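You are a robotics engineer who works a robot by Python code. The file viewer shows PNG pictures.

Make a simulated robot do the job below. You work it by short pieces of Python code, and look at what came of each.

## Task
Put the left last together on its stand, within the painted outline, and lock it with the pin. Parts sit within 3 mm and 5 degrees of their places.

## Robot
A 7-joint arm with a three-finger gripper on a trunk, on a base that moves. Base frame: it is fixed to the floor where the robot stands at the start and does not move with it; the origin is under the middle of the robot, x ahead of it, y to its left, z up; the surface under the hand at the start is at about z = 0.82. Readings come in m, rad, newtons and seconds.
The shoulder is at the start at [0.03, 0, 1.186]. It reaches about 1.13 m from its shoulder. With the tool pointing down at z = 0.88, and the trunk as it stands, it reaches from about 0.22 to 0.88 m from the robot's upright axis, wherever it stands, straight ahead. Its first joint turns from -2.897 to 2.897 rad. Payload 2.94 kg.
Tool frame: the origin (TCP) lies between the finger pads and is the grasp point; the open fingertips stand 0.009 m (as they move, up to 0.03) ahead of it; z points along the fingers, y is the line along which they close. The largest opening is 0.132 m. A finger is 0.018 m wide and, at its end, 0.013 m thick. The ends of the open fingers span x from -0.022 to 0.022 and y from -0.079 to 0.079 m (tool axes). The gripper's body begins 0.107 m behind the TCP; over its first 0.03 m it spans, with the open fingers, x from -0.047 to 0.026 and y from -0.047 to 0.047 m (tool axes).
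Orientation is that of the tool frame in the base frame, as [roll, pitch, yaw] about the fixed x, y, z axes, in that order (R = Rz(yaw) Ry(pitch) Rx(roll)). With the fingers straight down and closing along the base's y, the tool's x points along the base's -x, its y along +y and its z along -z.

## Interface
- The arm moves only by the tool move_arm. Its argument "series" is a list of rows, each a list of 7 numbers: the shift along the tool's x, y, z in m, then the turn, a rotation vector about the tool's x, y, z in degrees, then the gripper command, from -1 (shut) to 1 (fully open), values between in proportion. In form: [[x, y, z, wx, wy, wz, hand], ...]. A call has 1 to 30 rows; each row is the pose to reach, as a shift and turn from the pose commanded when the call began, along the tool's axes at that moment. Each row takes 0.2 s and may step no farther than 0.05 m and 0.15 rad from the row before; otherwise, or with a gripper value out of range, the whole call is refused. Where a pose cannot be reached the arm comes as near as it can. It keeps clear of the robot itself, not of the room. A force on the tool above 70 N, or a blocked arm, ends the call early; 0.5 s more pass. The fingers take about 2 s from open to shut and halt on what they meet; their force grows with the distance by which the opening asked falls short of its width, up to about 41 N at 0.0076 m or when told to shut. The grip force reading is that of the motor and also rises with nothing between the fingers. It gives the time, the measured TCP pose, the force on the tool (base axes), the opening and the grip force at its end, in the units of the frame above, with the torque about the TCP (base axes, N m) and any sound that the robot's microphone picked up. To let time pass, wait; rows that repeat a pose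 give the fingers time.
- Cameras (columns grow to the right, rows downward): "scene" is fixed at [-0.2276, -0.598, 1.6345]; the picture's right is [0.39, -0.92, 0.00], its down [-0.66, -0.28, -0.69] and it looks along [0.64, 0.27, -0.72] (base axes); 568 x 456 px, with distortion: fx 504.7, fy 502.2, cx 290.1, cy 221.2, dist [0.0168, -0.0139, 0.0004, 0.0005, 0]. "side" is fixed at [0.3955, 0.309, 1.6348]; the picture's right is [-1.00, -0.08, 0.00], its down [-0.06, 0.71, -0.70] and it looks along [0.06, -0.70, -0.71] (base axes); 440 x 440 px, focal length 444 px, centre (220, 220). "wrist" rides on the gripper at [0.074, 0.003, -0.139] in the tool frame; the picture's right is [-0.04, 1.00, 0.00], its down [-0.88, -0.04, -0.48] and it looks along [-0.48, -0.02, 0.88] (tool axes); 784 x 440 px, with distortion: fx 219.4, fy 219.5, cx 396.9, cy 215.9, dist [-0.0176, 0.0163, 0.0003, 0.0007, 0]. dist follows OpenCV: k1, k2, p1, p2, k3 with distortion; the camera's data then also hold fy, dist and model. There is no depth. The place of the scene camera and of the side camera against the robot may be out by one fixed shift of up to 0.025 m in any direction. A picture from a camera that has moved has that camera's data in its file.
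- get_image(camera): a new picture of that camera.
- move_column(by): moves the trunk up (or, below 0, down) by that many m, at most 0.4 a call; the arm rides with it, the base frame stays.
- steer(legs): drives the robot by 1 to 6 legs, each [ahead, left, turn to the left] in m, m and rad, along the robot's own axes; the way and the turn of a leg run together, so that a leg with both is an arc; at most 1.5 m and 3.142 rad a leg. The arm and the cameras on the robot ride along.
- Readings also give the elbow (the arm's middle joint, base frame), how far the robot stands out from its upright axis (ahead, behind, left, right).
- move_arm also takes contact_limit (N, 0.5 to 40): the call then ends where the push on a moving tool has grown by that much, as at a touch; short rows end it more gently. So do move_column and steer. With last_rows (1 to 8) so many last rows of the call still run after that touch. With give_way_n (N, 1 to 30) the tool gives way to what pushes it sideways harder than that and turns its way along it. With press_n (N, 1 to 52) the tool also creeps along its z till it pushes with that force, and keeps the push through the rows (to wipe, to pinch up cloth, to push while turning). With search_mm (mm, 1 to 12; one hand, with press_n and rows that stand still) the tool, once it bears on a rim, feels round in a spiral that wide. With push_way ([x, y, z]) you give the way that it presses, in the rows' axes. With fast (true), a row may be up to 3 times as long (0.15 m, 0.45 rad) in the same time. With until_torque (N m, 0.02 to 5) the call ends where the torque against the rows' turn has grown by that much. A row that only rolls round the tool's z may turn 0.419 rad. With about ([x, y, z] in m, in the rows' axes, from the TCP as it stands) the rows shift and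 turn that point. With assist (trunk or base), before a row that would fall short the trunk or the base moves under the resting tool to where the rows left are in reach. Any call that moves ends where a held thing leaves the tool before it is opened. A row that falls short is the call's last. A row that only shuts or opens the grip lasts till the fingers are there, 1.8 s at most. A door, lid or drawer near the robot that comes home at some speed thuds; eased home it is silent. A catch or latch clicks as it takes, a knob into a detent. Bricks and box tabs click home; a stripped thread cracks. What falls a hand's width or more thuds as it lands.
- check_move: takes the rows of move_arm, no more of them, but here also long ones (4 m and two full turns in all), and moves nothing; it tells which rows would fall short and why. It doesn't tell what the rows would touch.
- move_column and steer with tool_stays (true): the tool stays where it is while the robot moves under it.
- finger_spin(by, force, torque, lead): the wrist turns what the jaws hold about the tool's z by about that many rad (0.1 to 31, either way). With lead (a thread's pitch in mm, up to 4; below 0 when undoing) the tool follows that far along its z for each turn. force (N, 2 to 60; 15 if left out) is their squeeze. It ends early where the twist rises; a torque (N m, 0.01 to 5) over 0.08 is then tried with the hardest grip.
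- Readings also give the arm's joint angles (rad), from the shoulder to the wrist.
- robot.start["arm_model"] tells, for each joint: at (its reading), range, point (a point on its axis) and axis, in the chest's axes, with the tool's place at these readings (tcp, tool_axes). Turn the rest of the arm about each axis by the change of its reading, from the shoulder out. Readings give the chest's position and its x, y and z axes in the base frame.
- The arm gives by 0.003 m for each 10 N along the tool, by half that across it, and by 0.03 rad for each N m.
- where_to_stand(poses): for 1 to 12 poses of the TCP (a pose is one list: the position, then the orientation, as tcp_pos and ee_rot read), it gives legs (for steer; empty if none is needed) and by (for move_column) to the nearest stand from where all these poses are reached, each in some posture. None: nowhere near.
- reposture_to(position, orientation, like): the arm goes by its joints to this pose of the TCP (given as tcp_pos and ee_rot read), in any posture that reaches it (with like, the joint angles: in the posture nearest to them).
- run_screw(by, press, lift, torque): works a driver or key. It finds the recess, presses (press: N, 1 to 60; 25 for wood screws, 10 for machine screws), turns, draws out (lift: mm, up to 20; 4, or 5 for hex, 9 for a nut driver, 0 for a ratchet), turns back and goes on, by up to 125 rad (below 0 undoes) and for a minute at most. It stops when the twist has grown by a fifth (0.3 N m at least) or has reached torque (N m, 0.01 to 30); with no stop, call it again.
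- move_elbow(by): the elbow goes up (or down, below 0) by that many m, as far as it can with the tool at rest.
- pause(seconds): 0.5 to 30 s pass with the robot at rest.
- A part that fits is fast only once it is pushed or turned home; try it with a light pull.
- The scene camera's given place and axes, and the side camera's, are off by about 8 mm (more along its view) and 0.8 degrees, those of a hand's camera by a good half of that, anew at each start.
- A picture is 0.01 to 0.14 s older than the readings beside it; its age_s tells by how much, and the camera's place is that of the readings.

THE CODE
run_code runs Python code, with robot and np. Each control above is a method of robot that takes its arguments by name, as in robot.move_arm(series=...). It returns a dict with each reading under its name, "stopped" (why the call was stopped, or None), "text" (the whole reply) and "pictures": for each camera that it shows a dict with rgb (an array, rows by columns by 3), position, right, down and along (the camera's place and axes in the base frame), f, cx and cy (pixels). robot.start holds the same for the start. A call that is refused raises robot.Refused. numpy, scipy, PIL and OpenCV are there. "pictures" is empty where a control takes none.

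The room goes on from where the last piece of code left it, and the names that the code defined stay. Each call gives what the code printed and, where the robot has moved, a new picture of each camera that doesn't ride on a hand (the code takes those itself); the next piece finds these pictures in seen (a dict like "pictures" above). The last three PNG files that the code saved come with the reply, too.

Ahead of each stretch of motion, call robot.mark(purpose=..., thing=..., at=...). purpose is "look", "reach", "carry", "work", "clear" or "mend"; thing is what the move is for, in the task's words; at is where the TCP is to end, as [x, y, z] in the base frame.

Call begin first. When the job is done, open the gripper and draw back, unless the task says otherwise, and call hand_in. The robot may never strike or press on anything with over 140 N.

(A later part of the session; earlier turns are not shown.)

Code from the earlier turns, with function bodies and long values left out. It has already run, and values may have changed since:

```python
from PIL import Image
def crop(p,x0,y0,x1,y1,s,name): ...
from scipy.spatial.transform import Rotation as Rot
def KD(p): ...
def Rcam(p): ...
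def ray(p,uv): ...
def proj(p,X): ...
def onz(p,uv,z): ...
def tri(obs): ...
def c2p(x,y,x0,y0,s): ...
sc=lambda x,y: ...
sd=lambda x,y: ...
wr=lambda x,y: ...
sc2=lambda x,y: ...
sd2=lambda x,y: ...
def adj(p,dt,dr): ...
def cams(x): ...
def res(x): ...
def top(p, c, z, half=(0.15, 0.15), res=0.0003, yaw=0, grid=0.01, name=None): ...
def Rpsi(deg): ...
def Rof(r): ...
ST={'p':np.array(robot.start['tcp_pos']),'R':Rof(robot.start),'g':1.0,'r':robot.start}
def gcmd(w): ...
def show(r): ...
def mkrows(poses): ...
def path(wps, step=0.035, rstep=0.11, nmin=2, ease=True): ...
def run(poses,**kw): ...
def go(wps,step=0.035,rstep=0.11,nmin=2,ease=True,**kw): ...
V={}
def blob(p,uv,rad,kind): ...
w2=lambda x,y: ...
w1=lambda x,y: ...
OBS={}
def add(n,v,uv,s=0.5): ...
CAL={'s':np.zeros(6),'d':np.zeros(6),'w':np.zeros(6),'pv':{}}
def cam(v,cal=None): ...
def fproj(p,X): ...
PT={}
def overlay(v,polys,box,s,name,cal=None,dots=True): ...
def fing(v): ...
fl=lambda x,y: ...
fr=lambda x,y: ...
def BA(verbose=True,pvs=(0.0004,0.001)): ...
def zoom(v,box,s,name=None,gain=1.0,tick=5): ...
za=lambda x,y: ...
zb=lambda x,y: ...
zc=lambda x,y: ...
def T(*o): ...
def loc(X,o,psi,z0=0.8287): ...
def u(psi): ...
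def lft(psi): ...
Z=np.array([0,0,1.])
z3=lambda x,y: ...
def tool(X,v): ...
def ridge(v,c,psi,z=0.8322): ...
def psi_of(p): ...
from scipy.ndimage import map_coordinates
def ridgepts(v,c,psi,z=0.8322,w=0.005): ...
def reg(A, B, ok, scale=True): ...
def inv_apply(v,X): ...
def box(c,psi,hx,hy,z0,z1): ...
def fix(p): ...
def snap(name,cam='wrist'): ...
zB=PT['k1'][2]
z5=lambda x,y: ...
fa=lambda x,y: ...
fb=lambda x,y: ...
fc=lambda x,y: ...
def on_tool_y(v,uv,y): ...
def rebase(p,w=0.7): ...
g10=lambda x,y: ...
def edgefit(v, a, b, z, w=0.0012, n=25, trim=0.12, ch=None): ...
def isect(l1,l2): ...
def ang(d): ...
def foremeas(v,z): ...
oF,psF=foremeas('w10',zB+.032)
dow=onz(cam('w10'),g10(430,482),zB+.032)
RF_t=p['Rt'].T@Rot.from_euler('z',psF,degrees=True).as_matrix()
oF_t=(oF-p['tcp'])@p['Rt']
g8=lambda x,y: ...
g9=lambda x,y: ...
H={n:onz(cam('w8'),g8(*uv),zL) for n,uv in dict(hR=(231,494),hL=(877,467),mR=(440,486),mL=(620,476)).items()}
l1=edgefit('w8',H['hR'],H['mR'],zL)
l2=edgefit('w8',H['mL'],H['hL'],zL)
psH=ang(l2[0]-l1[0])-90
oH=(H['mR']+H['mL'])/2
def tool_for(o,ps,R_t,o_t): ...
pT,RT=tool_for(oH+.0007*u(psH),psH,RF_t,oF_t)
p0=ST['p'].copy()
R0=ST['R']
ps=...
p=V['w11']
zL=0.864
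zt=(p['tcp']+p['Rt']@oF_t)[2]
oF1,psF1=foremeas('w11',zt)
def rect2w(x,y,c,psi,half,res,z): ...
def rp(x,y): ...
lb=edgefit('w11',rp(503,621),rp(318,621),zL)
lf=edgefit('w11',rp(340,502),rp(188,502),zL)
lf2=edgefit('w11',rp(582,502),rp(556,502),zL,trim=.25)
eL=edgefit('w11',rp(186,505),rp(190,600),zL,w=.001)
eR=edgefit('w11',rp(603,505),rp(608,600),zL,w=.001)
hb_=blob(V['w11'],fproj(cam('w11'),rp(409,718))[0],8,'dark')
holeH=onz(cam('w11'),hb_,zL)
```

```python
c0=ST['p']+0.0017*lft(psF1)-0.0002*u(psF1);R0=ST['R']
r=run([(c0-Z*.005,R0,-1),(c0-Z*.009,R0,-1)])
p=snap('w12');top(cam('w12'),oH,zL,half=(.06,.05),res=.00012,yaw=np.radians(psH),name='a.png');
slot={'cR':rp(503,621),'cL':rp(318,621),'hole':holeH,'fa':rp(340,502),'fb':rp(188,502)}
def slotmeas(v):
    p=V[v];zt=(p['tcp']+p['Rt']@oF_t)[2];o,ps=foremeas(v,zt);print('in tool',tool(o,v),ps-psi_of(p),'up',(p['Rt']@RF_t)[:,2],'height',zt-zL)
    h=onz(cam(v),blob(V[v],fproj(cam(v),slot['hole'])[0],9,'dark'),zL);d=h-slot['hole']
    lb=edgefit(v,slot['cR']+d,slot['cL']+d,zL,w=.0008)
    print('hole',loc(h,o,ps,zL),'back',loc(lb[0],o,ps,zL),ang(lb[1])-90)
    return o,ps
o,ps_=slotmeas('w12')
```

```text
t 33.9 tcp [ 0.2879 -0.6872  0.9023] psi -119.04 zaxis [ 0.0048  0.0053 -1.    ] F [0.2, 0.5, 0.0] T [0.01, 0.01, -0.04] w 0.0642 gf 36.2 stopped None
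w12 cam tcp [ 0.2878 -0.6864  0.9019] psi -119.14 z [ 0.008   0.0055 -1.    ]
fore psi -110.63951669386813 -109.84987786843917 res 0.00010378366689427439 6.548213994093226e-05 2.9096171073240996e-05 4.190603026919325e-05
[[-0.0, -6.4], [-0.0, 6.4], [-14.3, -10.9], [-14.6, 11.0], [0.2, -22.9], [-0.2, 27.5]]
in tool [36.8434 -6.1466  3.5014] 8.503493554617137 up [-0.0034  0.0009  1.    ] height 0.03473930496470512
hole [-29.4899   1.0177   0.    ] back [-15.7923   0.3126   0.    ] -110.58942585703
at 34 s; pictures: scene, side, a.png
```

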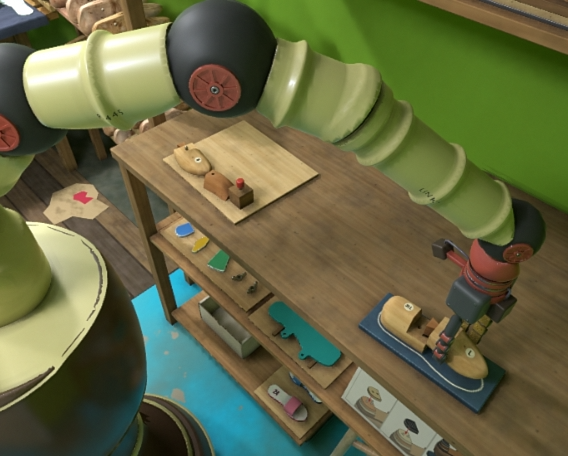

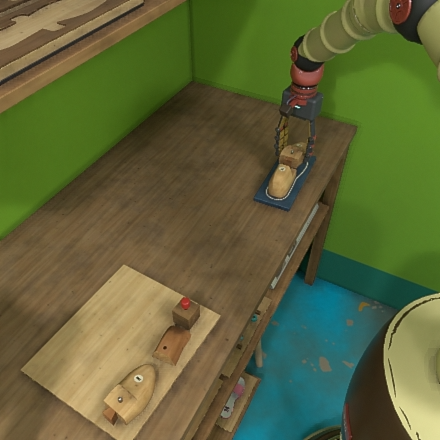

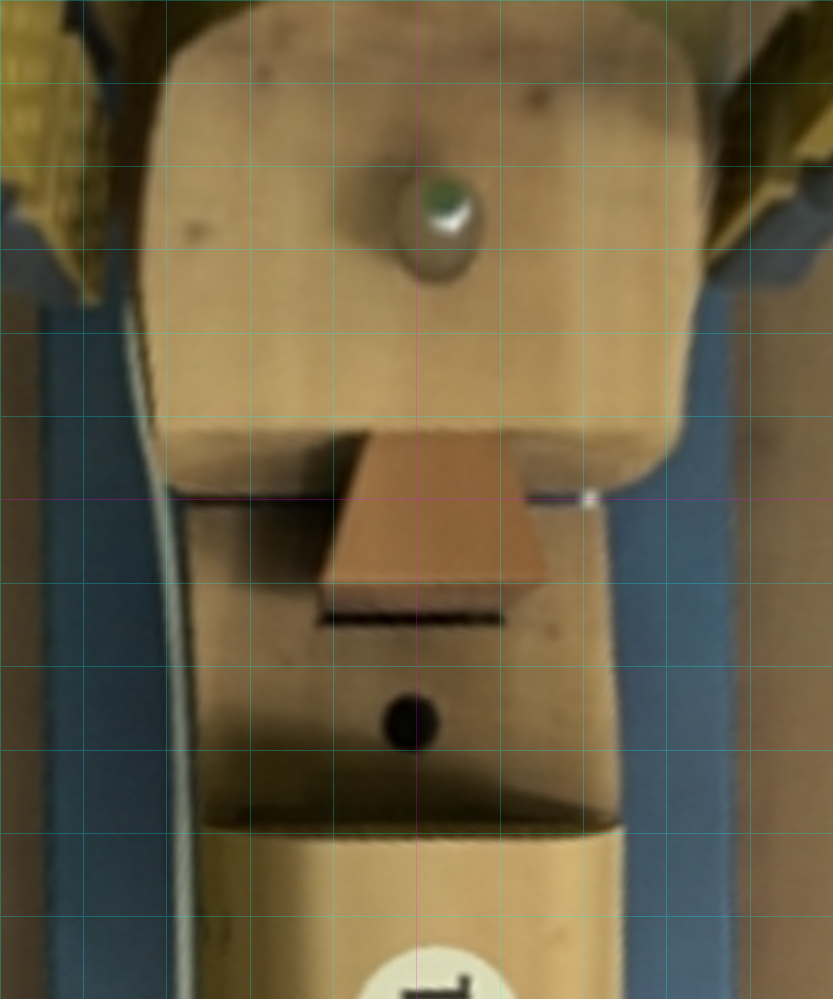

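```python
c0=ST['p']+0.00025*lft(psF1)-0.0004*u(psF1);R0=ST['R']
r=run([(c0-Z*d,R0,-1) for d in (0.002,0.005,0.008,0.012,0.016,0.020,0.025,0.030,0.034,0.038)],contact_limit=8)
p=snap('w13');top(cam('w13'),oH,zL,half=(.06,.05),res=.00012,yaw=np.radians(psH),name='a.png');print((p['tcp']+p['Rt']@oF_t)[2]-zL)
```

```text
t 36.1 tcp [ 0.2901 -0.6874  0.869 ] psi -119.15 zaxis [ 0.0034  0.005  -1.    ] F [0.7, 0.2, 5.4] T [0.15, 0.12, -0.02] w 0.0642 gf 36.3 stopped None
w13 cam tcp [ 0.2888 -0.6889  0.8681] psi -119.09 z [ 0.0045  0.0042 -1.    ]
0.0007656481435526219
at 36 s; pictures: scene, side, a.png
```

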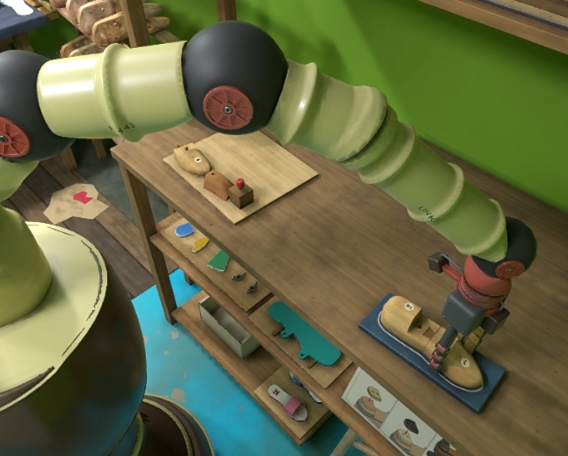

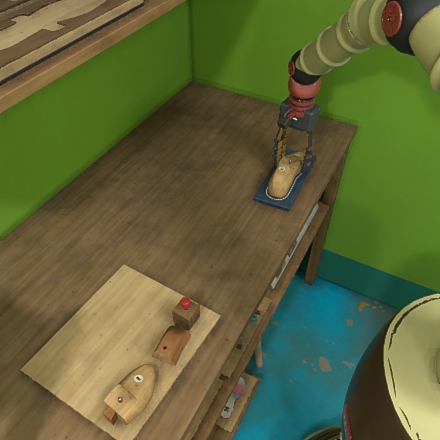

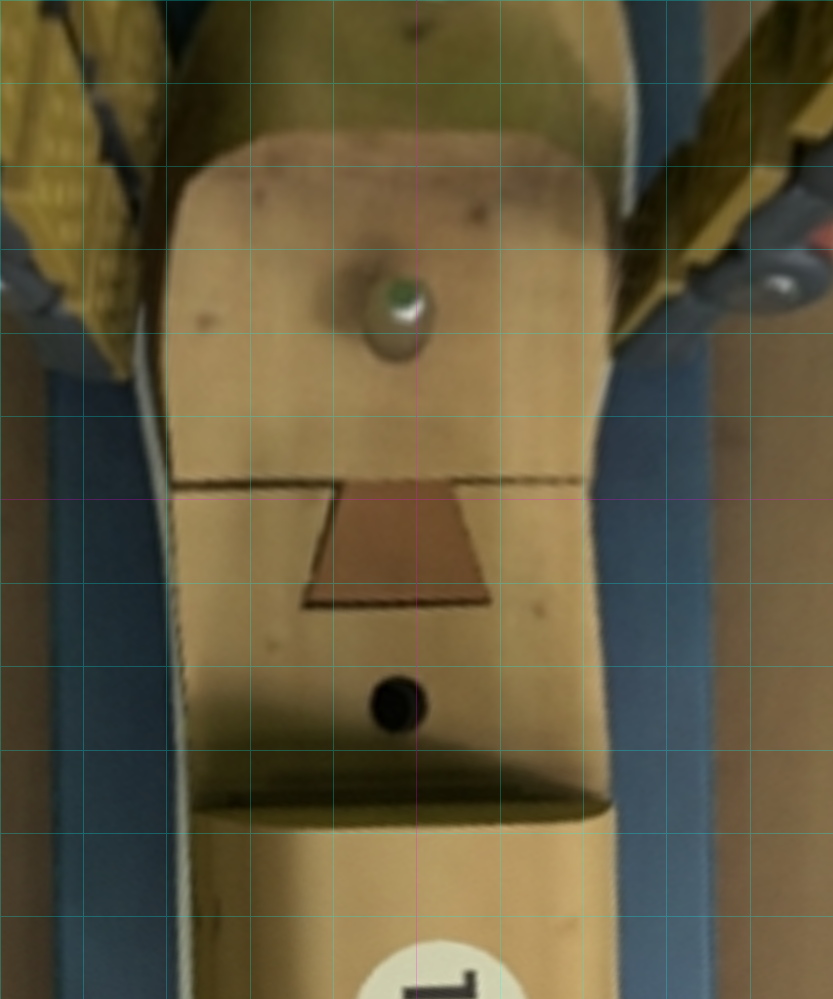

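```python
robot.mark(purpose='work',thing='left forepart of the last',at=ST['p'].tolist())
c0=ST['p'].copy();r=run([(c0-Z*.0025,ST['R'],-1)]*2)
p=snap('w14');print((p['tcp']+p['Rt']@oF_t)[2]-zL)
zoom('w2',(355,12,460,125),10,'a.png');zoom('d9',(147,290,207,372),13,'b.png');zoom('s9',(197,163,262,213),16,'c.png');
```

```text
t 36.6 tcp [ 0.2902 -0.6874  0.8689] psi -119.32 zaxis [ 0.0011  0.0051 -1.    ] F [-0.6, 0.3, 12.1] T [0.14, 0.24, -0.01] w 0.0642 gf 36.2 stopped None
w14 cam tcp [ 0.2882 -0.6871  0.8682] psi -119.18 z [ 0.003   0.0053 -1.    ]
0.0009705084500190031
at 37 s; pictures: scene, side, a.png, b.png, c.png
```

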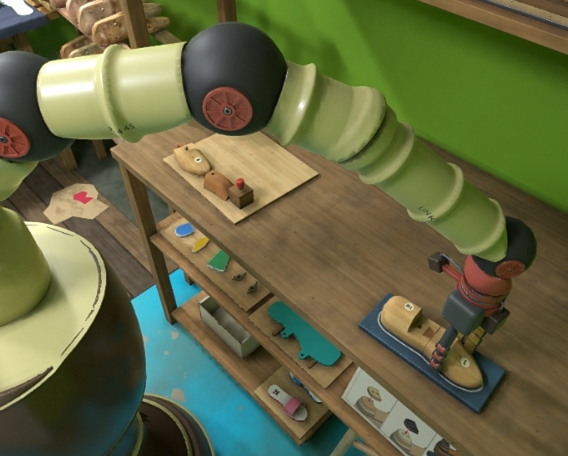

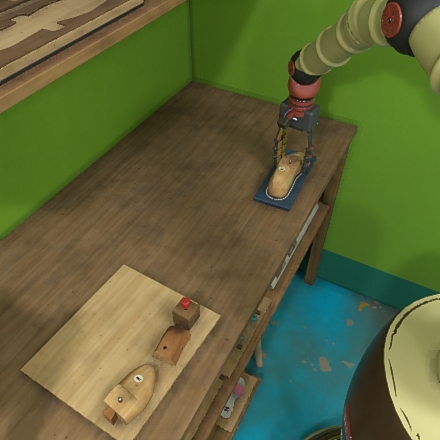

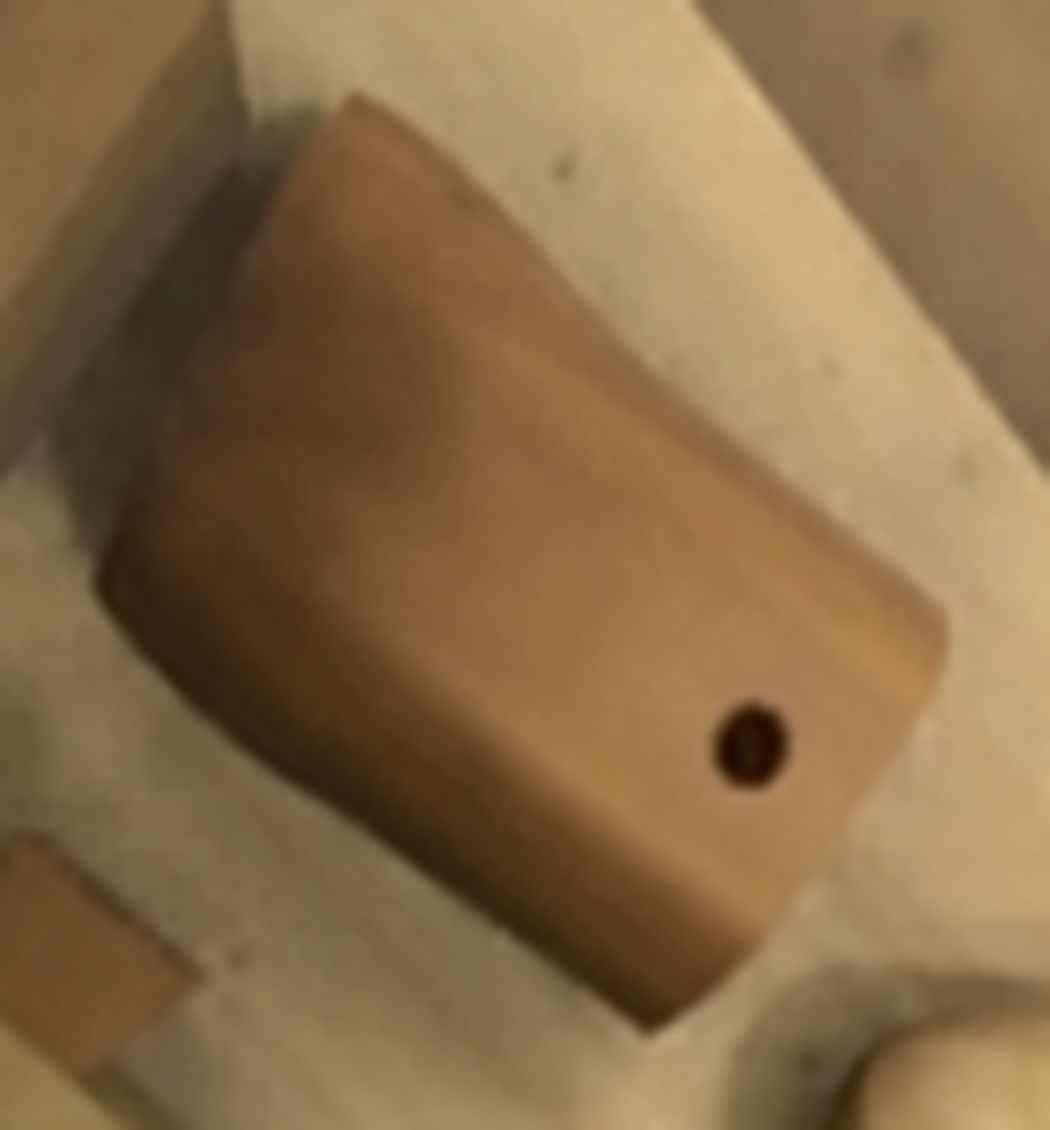

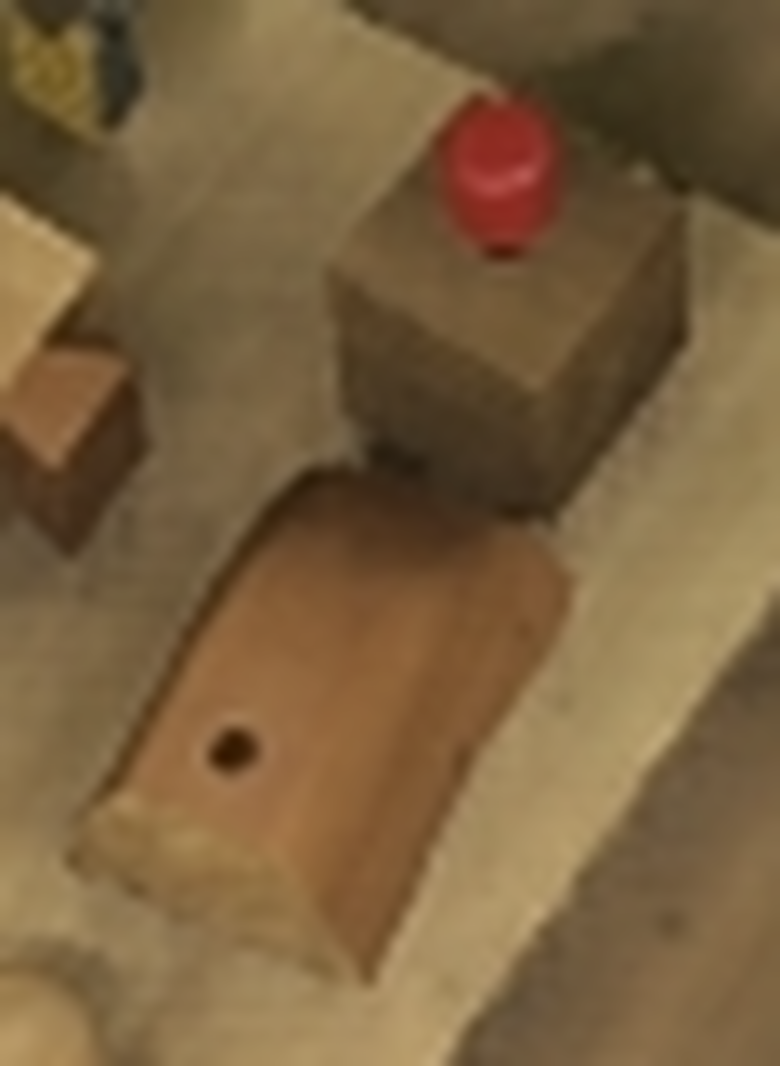

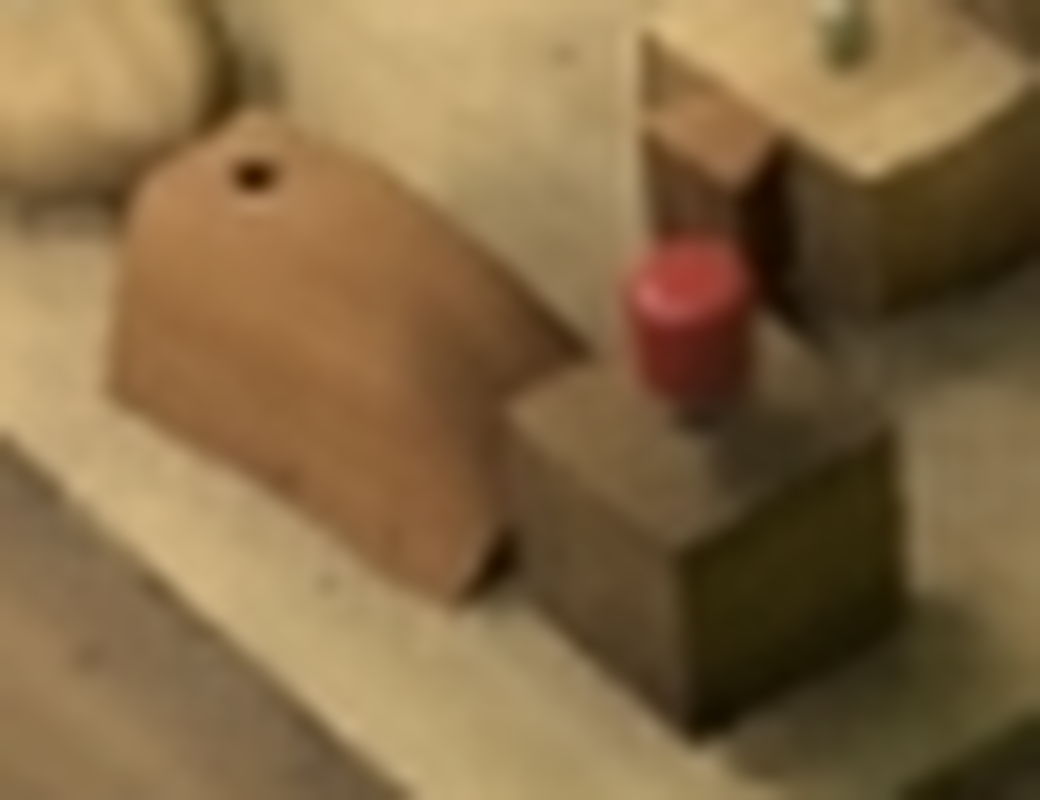

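```python
ba=lambda x,y:c2p(x,y,355,12,10);bb=lambda x,y:c2p(x,y,147,290,13);bc=lambda x,y:c2p(x,y,197,163,16)
B={}
B['rR']=T(('d9',bb(372,987)),('s9',bc(103,396)))
B['fR']=T(('w2',ba(354,88)),('d9',bb(577,583)),('s9',bc(452,608)))
B['rL']=T(('w2',ba(648,1040)),('d9',bb(63,858)),('w9',wr(915,141)))
B['fL']=T(('w2',ba(90,585)),('w9',wr(697,211)))
B['hole']=PT['Bhole']
for n,(v,uv) in dict(rR2=('d9',bb(372,987)),rL2=('w2',ba(648,1040)),fR2=('w2',ba(354,88)),fL2=('w2',ba(90,585))).items(): B[n]=onz(cam(v),uv,zB)
print(ang(B['rL2']-B['rR2'])-90,ang(B['fL2']-B['fR2'])-90)
psB=ang(B['fL2']-B['fR2'])-90
for n in B: print(n,loc(B[n],B['hole'],psB,zB))
# ledge outline on the stand, about the pin hole
q=lambda x,y:np.array([(706-y)*.12,(399-x)*.12])
print([q(*a).round(1).tolist() for a in[(192,803),(612,803),(172,486),(590,482),(160,360),(612,360),(182,188),(605,195),(397,322)]])
ims=[top(cam(v),B['hole']+.025*u(psB),zB,half=(.085,.06),res=.00025,yaw=np.radians(psB)) for v in('w2','w1','w9')]
Image.fromarray(np.hstack(ims)).save('a.png')
```

```text
[ 0.516  -0.0703  0.8292] [[-0.1, -0.1], [-0.1, 0.1]]
[ 0.4955 -0.1391  0.829 ] [[0.3, 0.1], [-0.1, -0.2], [-0.1, 0.1]]
[ 0.5644 -0.0847  0.8315] [[0.1, 0.1], [-0.1, -0.0], [-0.5, -0.2]]
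[ 0.5389 -0.1592  0.7919] [[0.2, -0.1], [-0.0, 0.3]]
-105.41770322043325 -108.08379251706013
rR [-10.4193 -25.4627   1.8558]
fR [ 61.3208 -23.6163   1.6889]
rL [-11.7292  25.0407   4.2256]
fL [ 66.9888  23.8896 -35.4349]
hole [ 0.      0.     34.4301]
rR2 [ -9.7255 -25.1234   0.    ]
rL2 [-12.0598  25.0059   0.    ]
fR2 [ 61.8554 -23.8143   0.    ]
fL2 [61.8554 24.4536  0.    ]
[[-11.6, 24.8], [-11.6, -25.6], [26.4, 27.2], [26.9, -22.9], [41.5, 28.7], [41.5, -25.6], [62.2, 26.0], [61.3, -24.7], [46.1, 0.2]]
at 37 s; pictures: a.png
```

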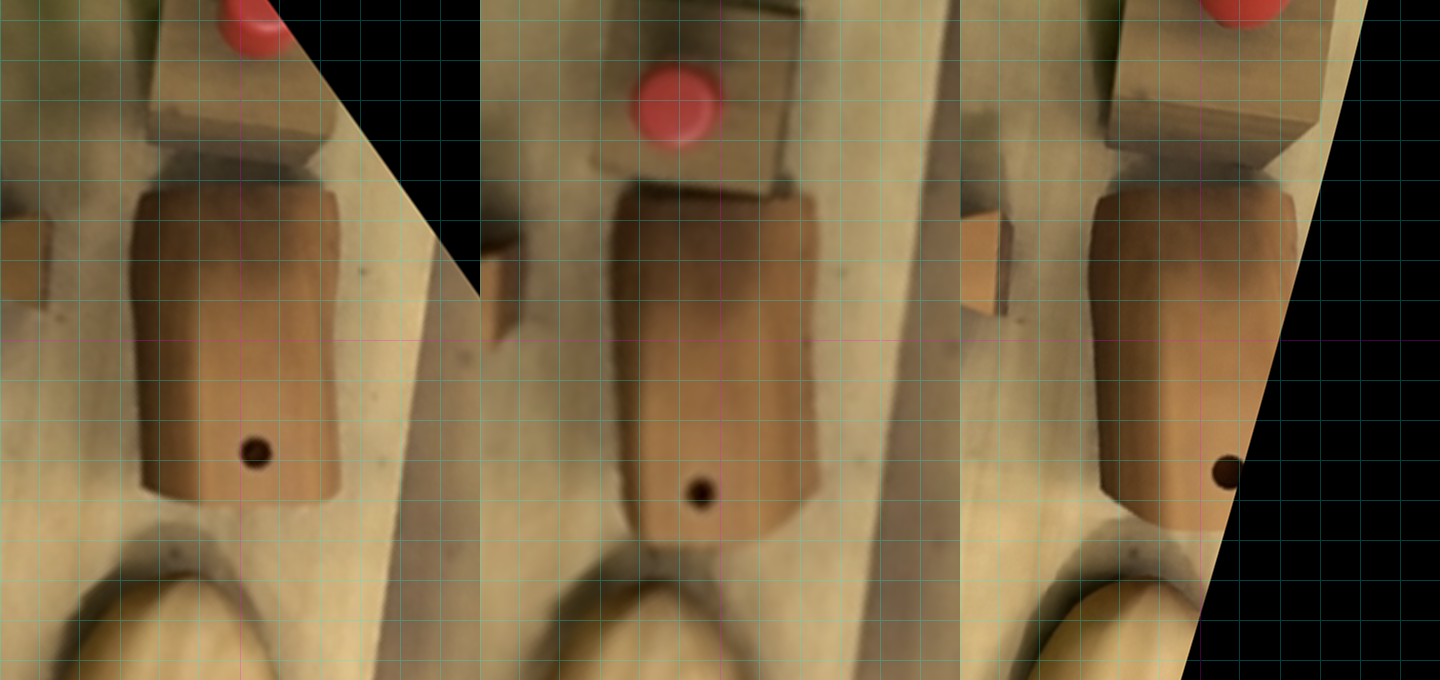

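```python
psiG=psB+3.3;gB=B['hole']+.015*u(psB)+.0009*lft(psB);gB[2]=zB+.0345;print(gB)
robot.mark(purpose='clear',thing='left forepart of the last',at=(ST['p']+Z*.07).tolist())
c0=ST['p']+Z*.004
r=run([(c0,ST['R'],gcmd(.072)),(c0,ST['R'],gcmd(.088))])
p=snap('w15');rebase(p,.5);p0=ST['p'].copy()
robot.mark(purpose='reach',thing='instep block of the last',at=gB.tolist())
ps=path([(p0+Z*.05,Rpsi(-119),gcmd(.088)),(p0+Z*.10+[.015,.03,0],Rpsi(-118),gcmd(.085)),(gB+Z*.10+[-.014,-.035,0],Rpsi(psiG-1),gcmd(.076)),(gB+Z*.05,Rpsi(psiG),gcmd(.074)),(gB,Rpsi(psiG),gcmd(.074))],step=.034,rstep=.12)
print(len(ps));r=run(ps)
p=snap('w16');crop(p,0,0,784,440,2,'b.png');top(cam('w16'),p['tcp'],zB,half=(.08,.06),res=.00015,yaw=np.radians(psi_of(p)),name='a.png');
top(cam('w15'),oH,zL,half=(.06,.05),res=.00012,yaw=np.radians(psH),name='c.png');
```

```text
[ 0.5332 -0.1027  0.8618]
t 37.6 tcp [ 0.2884 -0.6848  0.865 ] psi -119.15 zaxis [ 0.0089  0.0065 -0.9999] F [-0.2, -0.1, 0.6] T [0.0, -0.04, 0.01] w 0.0879 gf 0.4 stopped None
w15 cam tcp [ 0.2888 -0.6857  0.8658] psi -119.12 z [ 0.0112  0.008  -0.9999]
27
t 44.1 tcp [ 0.5363 -0.105   0.8623] psi -104.66 zaxis [ 0.0023  0.0025 -1.    ] F [0.1, 0.0, -0.3] T [0.0, 0.0, 0.01] w 0.0745 gf 0.2 stopped None
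w16 cam tcp [ 0.5352 -0.1052  0.8609] psi -104.82 z [ 0.0006  0.0004 -1.    ]
at 44 s; pictures: scene, side, b.png, a.png, c.png
```

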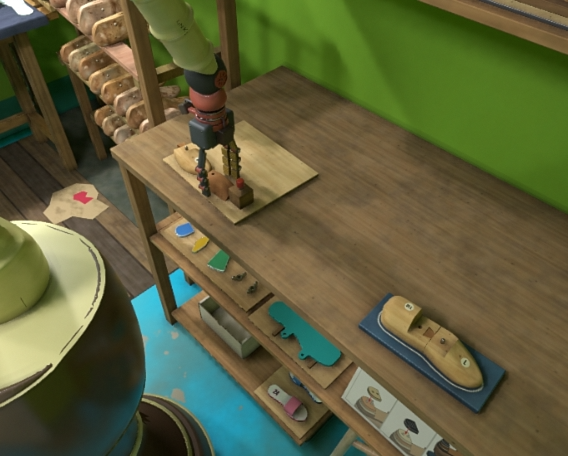

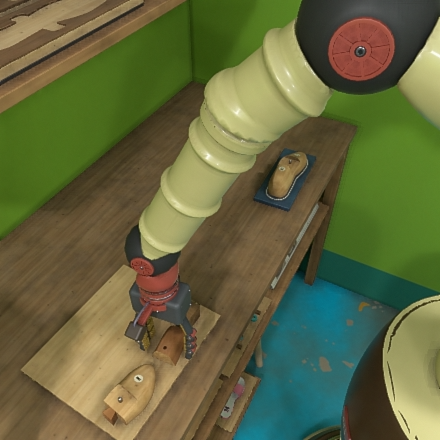

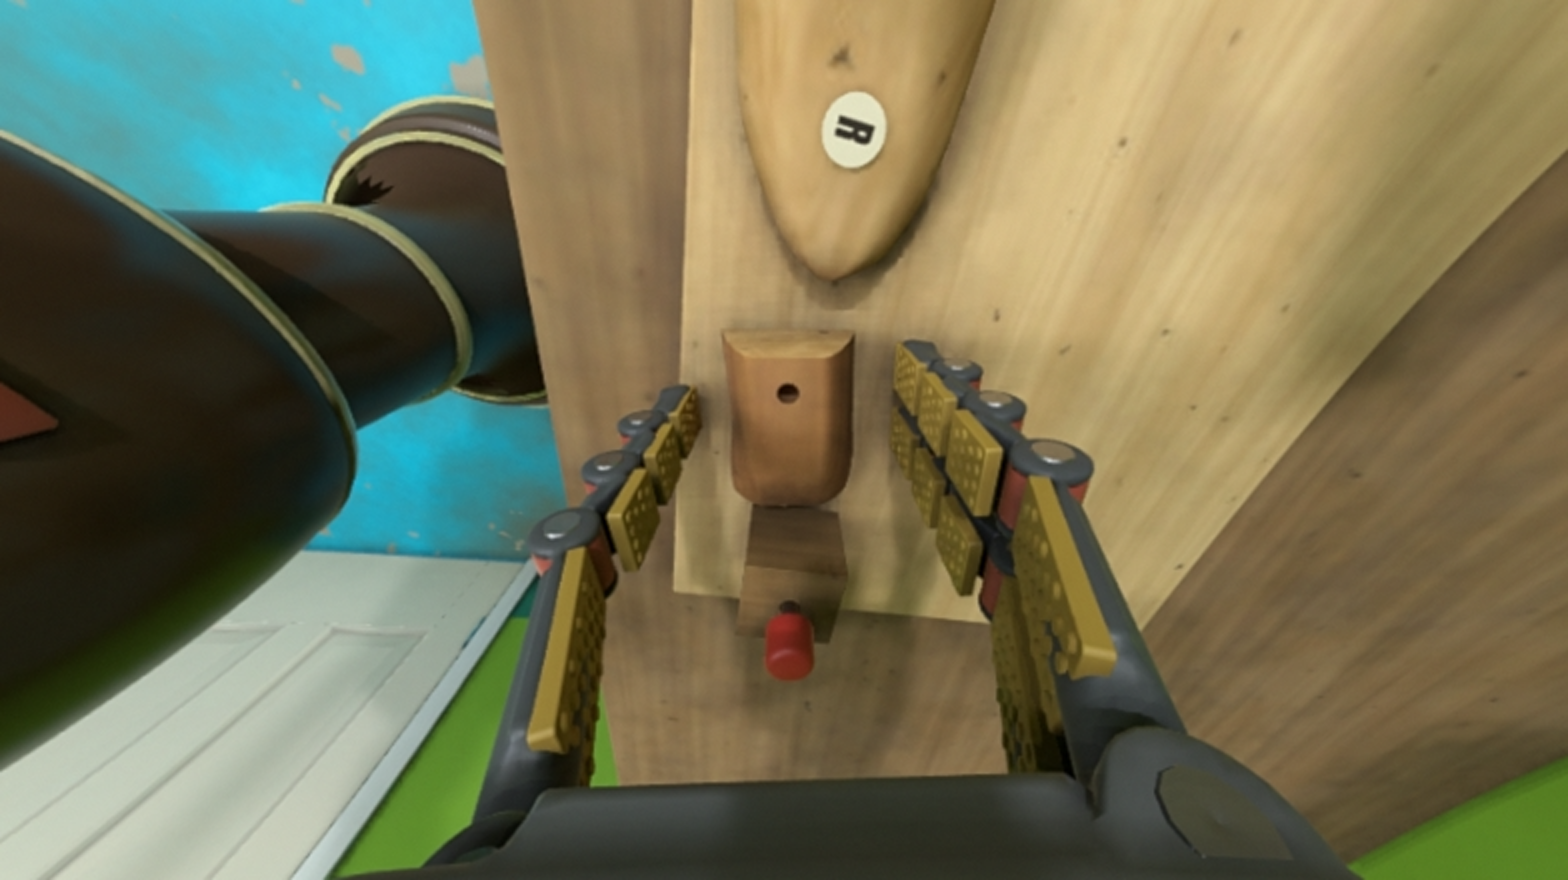

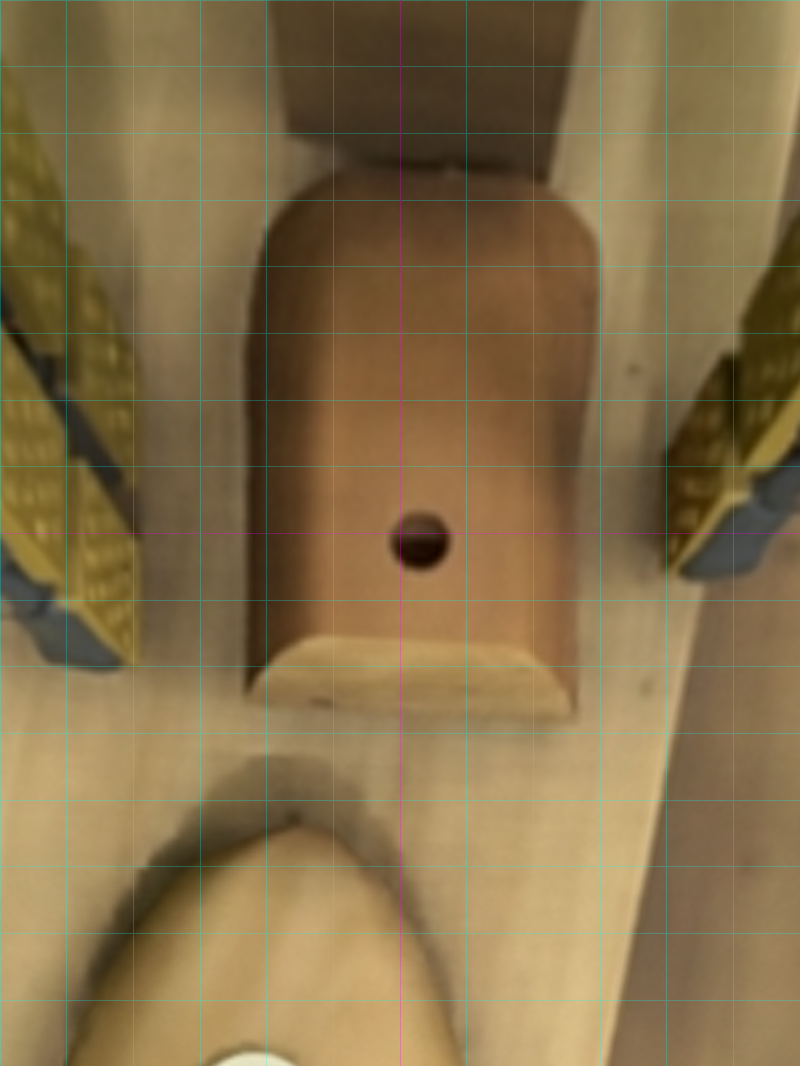

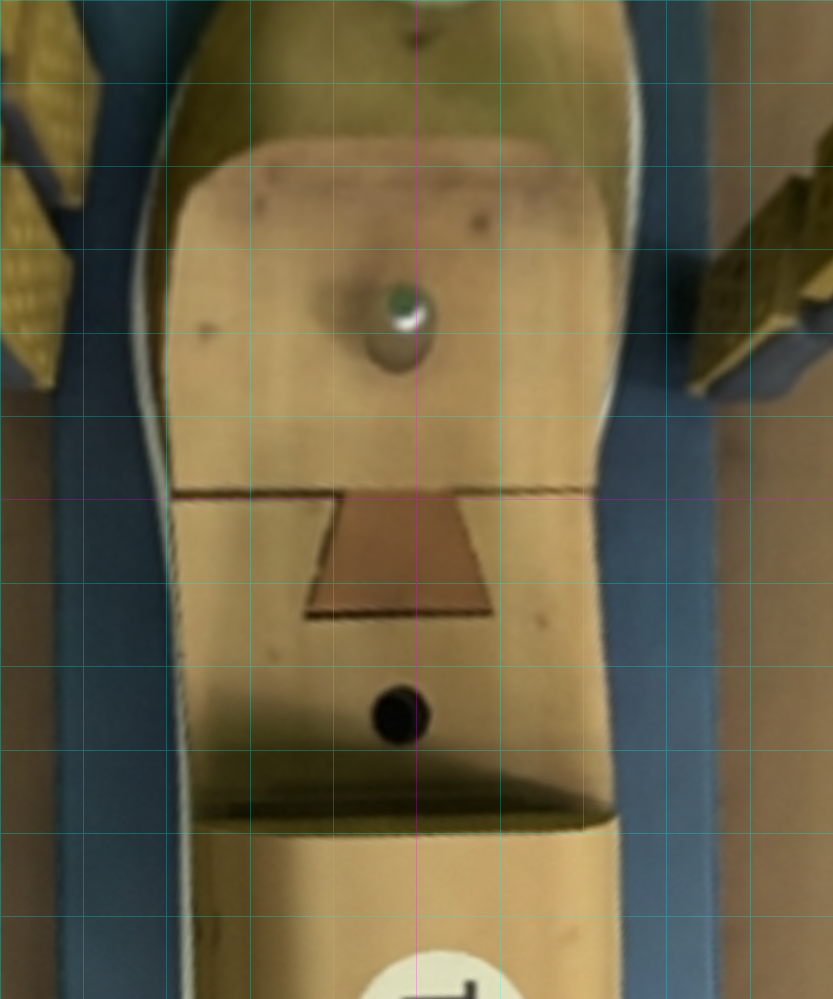

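```python
for v in('w9','w16'):
    for n in('k1','k2','k3','k4','bA','bB','bD','Bhole','Rlabel','Llabel'): print(v,n,fproj(cam(v),PT[n])[0]*2)
for n,v,uv,rad in[('k1','w16',wr(997,316),4),('k2','w16',wr(1065,350),4),('k3','w16',wr(1194,407),3),('k4','w16',wr(1181,567),3),('Bhole','w16',wr(788,393),8),('k1','w9',wr(949,298),5)]:
    b=blob(V[v],uv,rad,'dark');print(n,b-uv);add(n,v,b,.35)
add('Rlabel','w16',blob(V['w16'],wr(854,130),23,'white'),.4);add('bA','w16',wr(674,592),.6)
add('bB','w9',wr(640,609),.6);add('bD','w9',wr(1216,549),.6);add('Llabel','w9',wr(801,493),.4);add('k4','w9',wr(737,592),.4);add('Bhole','w9',wr(881,14),.7)
BA(False,pvs=(.001,.002));zB=PT['k1'][2];print(zB,V['w16']['tcp']+CAL['pv']['w16'][:3],V['w16']['tcp'][2]+CAL['pv']['w16'][2]-zB)
for n in('k1','k2','k3','k4','bA','Bhole','Rlabel'): print(n,{v:tuple(np.round(fproj(cam(v),PT[n])[0]-uv,1).tolist()) for v,(uv,s) in OBS[n].items()})
zoom('w16',(330,150,470,350),6,'a.png');
```

```text
w9 k1 [946.6875 298.0977]
w9 k2 [922.6035 378.8671]
w9 k3 [889.578  506.9672]
w9 k4 [735.0489 592.0745]
w9 bA [321.2874 -76.4454]
w9 bB [637.6755 608.8569]
w9 bD [1214.5607  550.2769]
w9 Bhole [879.4684  10.8152]
w9 Rlabel [1196.3968  -10.1362]
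w9 Llabel [799.2535 495.244 ]
w16 k1 [994.8356 310.8244]
w16 k2 [1062.7345  345.6693]
w16 k3 [1190.0316  403.2522]
w16 k4 [1177.8808  562.5436]
w16 bA [671.9234 591.0897]
w16 bB [1132.0268  634.2347]
w16 bD [2306.9568 -500.5077]
w16 Bhole [785.5007 389.5589]
w16 Rlabel [850.3156 123.3727]
w16 Llabel [1112.4567  514.2804]
k1 [-0.3107 -0.0021]
k2 [-0.5956  0.0984]
k3 [-0.6467  0.0553]
k4 [-0.8629 -0.3914]
Bhole [-0.4142 -0.2724]
k1 [-1.1071  0.2019]
cost 28.020036530034506 n 190
wrist [-0.0042 -0.0016  0.0109 -0.0088  0.0037  0.0031] [0.0004 0.0003 0.0012 0.0015 0.002  0.0017] [-0.0002  0.0004]
s [ 0.0022  0.0029  0.0028 -0.007   0.0002 -0.0051] d [ 0.0046  0.0078 -0.0131 -0.0013  0.006   0.0087]
tips [[0.2, 0.3], [0.1, -0.2], [0.0, -0.4], [-0.4, 0.6], [0.1, 0.0], [-0.1, 0.1]]
w0 [-0.0006  0.0002 -0.0004  0.0011  0.0004 -0.0013]
w1 [ 0.0003 -0.0001  0.0002  0.0003  0.0002 -0.001 ]
w16 [ 0.0001  0.0008 -0.0002  0.0004  0.0004  0.0017]
w2 [ 0.      0.0006 -0.0004 -0.0007 -0.0008  0.0006]
w3 [-0.0003 -0.0009 -0.0002 -0.0001  0.0004  0.001 ]
w5 [ 0.0005 -0.      0.     -0.0001 -0.0004 -0.0002]
w9 [-0.0001 -0.0006  0.001   0.0004  0.0003 -0.0011]
0.8272095908819782 [ 0.5353 -0.1044  0.8607] 0.03346544603326007
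k1 {'w1': (0.0, -0.1), 'w2': (0.2, 0.0), 'd0': (-0.1, 0.1), 'w3': (-0.7, -0.3), 'w16': (0.1, -0.3), 'w9': (0.1, -0.0)}
k2 {'w1': (-0.0, 0.2), 'w2': (0.1, 0.2), 'w3': (-0.1, -0.6), 'w16': (0.1, -0.1)}
k3 {'w1': (-0.1, 0.2), 'w2': (0.1, 0.1), 'w16': (-0.1, 0.0)}
k4 {'w3': (0.1, -0.0), 'w2': (-0.4, 0.0), 'w16': (0.1, 0.0), 'w9': (-0.0, -0.2)}
bA {'s0': (-0.3, -0.3), 'd0': (-0.3, 0.4), 'w0': (-0.3, 0.2), 'w1': (-0.2, -0.0), 'w16': (-0.3, 0.3)}
Bhole {'s0': (-0.1, 0.0), 'd0': (-0.1, 0.1), 'w2': (-0.1, -0.0), 'w1': (0.0, 0.0), 'w16': (0.1, 0.1), 'w9': (-0.1, -0.2)}
Rlabel {'s0': (0.0, -0.0), 'd0': (0.0, -0.0), 'w2': (-0.1, 0.0), 'w1': (0.1, 0.0), 'w3': (0.1, 0.1), 'w16': (-0.2, 0.1)}
at 44 s; pictures: a.png
```

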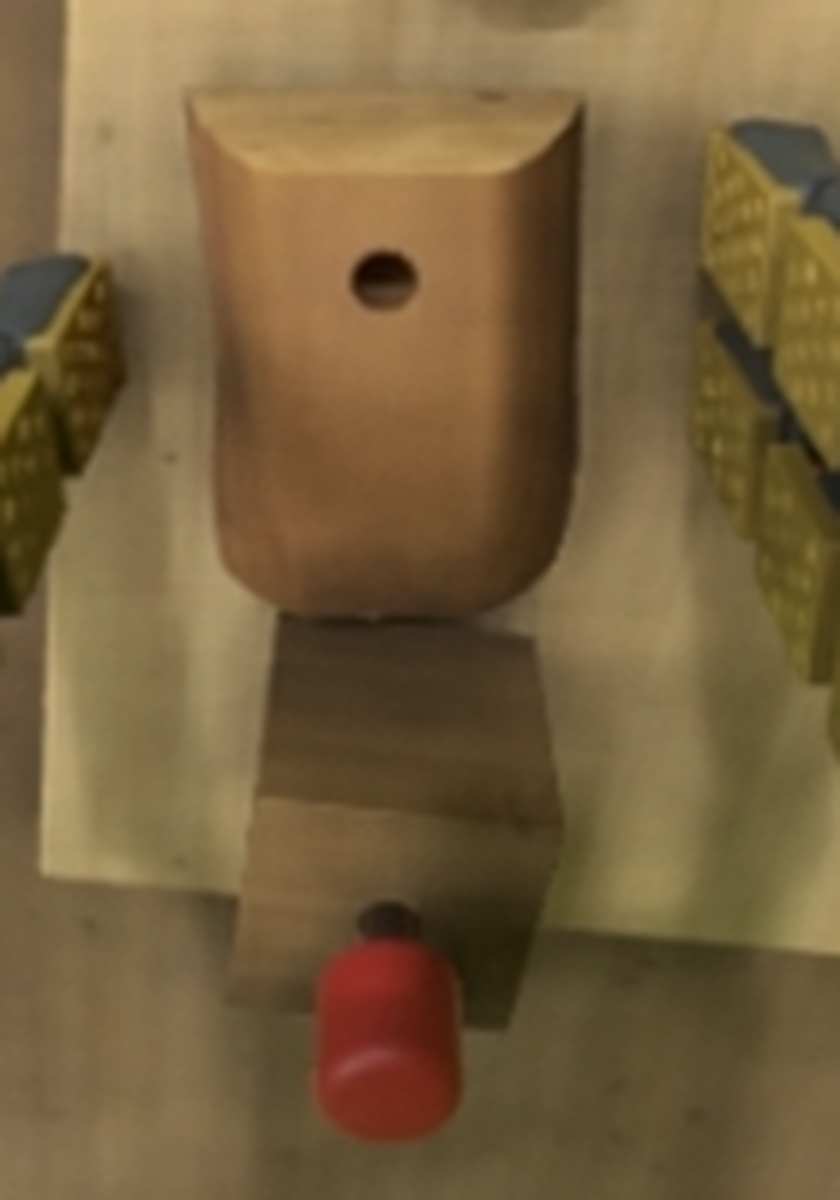

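```python
g1=ST['p']-0.0018*lft(psiG)-Z*.0015
r=run([(g1,ST['R'],gcmd(0.06)),(g1,ST['R'],gcmd(0.04)),(g1,ST['R'],-1)])
p=snap('w17');zoom('w17',(330,150,470,350),6,'a.png');
```

```text
t 45.6 tcp [ 0.5328 -0.1025  0.8598] psi -104.77 zaxis [ 0.0023  0.0025 -1.    ] F [-0.5, 0.2, -0.1] T [0.0, 0.0, -0.01] w 0.0495 gf 33.5 stopped None
w17 cam tcp [ 0.5329 -0.1039  0.8601] psi -104.76 z [ 0.0006  0.0002 -1.    ]
at 46 s; pictures: scene, side, a.png
```

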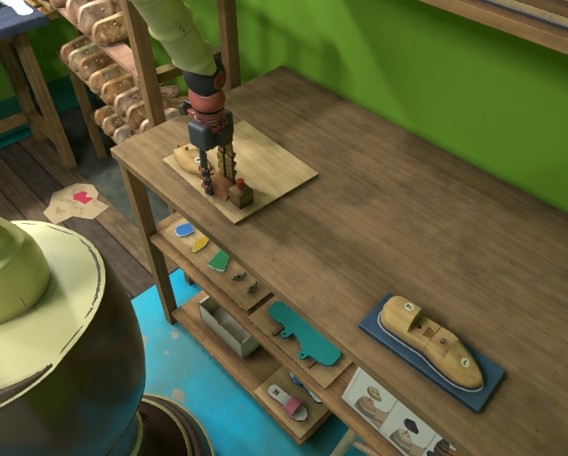

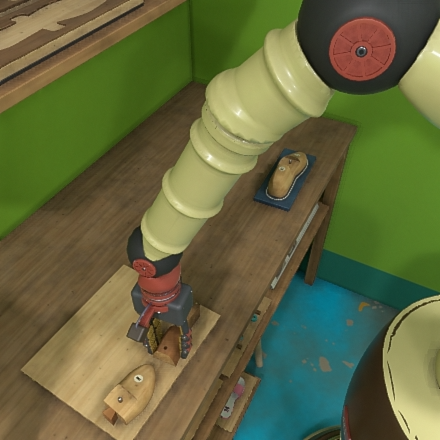

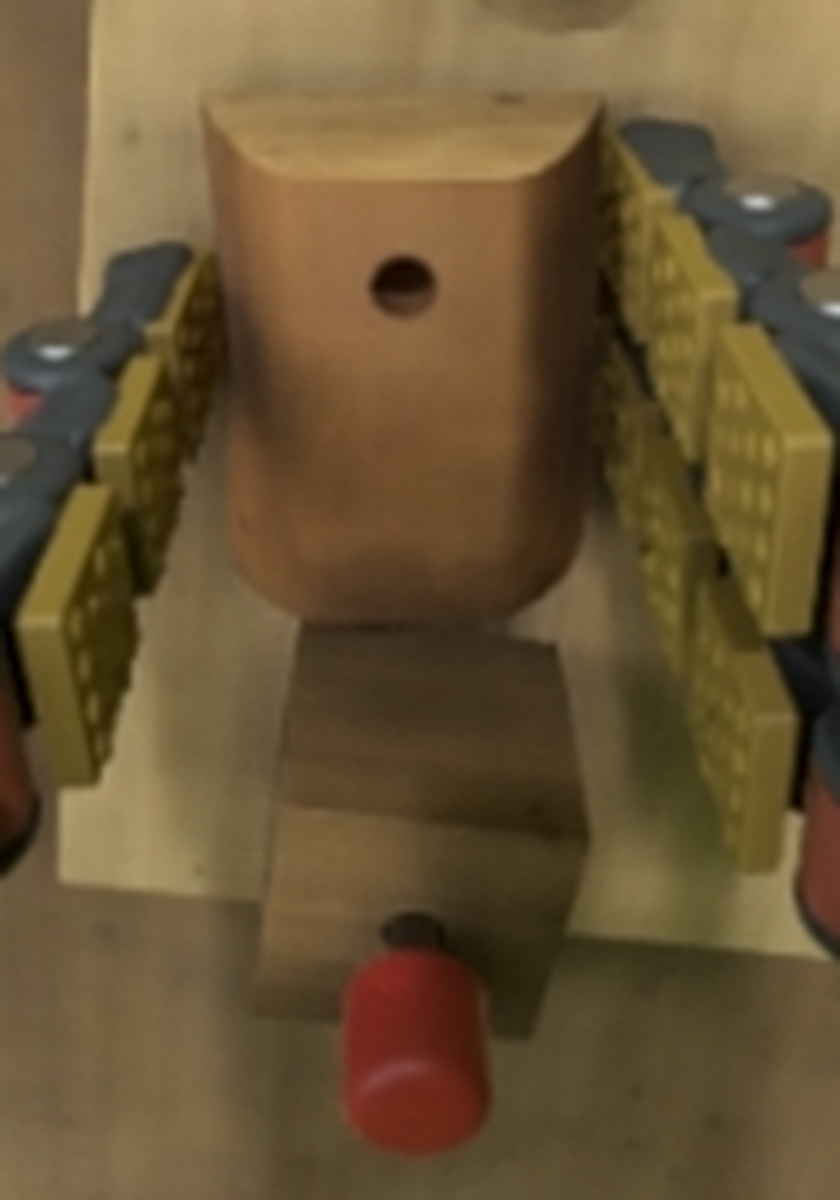

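```python
g17=lambda x,y:c2p(x,y,330,150,6)
hB=PT['Bhole'][2]-zB;print(hB)
def blockmeas(v,zb):
    c=cam(v);hole=onz(c,blob(V[v],g17(404,287),9,'dark'),zb+hB)
    a,b=onz(c,g17(202,94),zb),onz(c,g17(605,94),zb);lb=edgefit(v,a,b,zb,w=.001)
    a2,b2=onz(c,g17(275,182),zb+hB),onz(c,g17(520,182),zb+hB);lt=edgefit(v,a2,b2,zb+hB,w=.001)
    ps=ang(lt[1])-90;print('block psi top',ps,'bottom',ang(lb[1])-90,lt[2],lb[2]);print([loc(x,hole,ps,zb).round(1).tolist() for x in(a,b,lb[0],lt[0])]);return hole,ps,ang(lb[1])-90
p=V['w17'];zb17=p['tcp'][2]-.0325;hole,ps1,ps2=blockmeas('w17',zb17)
psBk=(ps1+ps2)/2
RB_t=p['Rt'].T@Rot.from_euler('z',psBk,degrees=True).as_matrix();oB_t=(np.r_[hole[:2],zb17]-p['tcp'])@p['Rt'];print(oB_t,psBk-psi_of(p))
zL=.864
hs=[onz(cam(v),blob(V[v],fproj(cam(v),slot['hole'])[0],11,'dark'),zL) for v in('w11','w12','w13','w15')];print(np.array(hs))
holeS=np.mean(hs,0);psS=-110.3
pT,RT=tool_for(holeS,psS,RB_t,oB_t);print(pT)
robot.mark(purpose='carry',thing='instep block of the last',at=pT.tolist())
rebase(V['w17'],.5);p0=ST['p'].copy();R0=ST['R']
r=run([(p0+Z*.004,R0,-1),(p0+Z*.012,R0,-1),(p0+Z*.02,R0,-1)])
p=snap('w18');Image.fromarray(np.hstack([zoom('w17',(350,155,445,265),7),zoom('w18',(350,155,445,265),7)])).save('a.png')
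```

```text
0.03403443388855487
block psi top -107.81961532140774 bottom -106.0400934508266 1.3844137481484843e-05 0.00018710709469642995
[[-10.7, -24.4, 0.0], [-10.9, 25.4, 0.0], [-10.7, 0.4, -0.0], [-11.3, -0.4, 34.0]]
[ 0.0157 -0.0004  0.0325] -2.1670340503647623
[[ 0.3139 -0.6208  0.864 ]
 [ 0.3123 -0.623   0.864 ]
 [ 0.3107 -0.6285  0.864 ]
 [ 0.3109 -0.627   0.864 ]]
[ 0.3074 -0.6398  0.8965]
t 46.6 tcp [ 0.532  -0.1021  0.8806] psi -104.66 zaxis [ 0.002   0.0015 -1.    ] F [-0.1, -0.1, 0.2] T [-0.02, -0.01, 0.04] w 0.0495 gf 33.4 stopped None
w18 cam tcp [ 0.531  -0.1027  0.8798] psi -104.74 z [ 0.0012  0.0019 -1.    ]
at 47 s; pictures: scene, side, a.png
```

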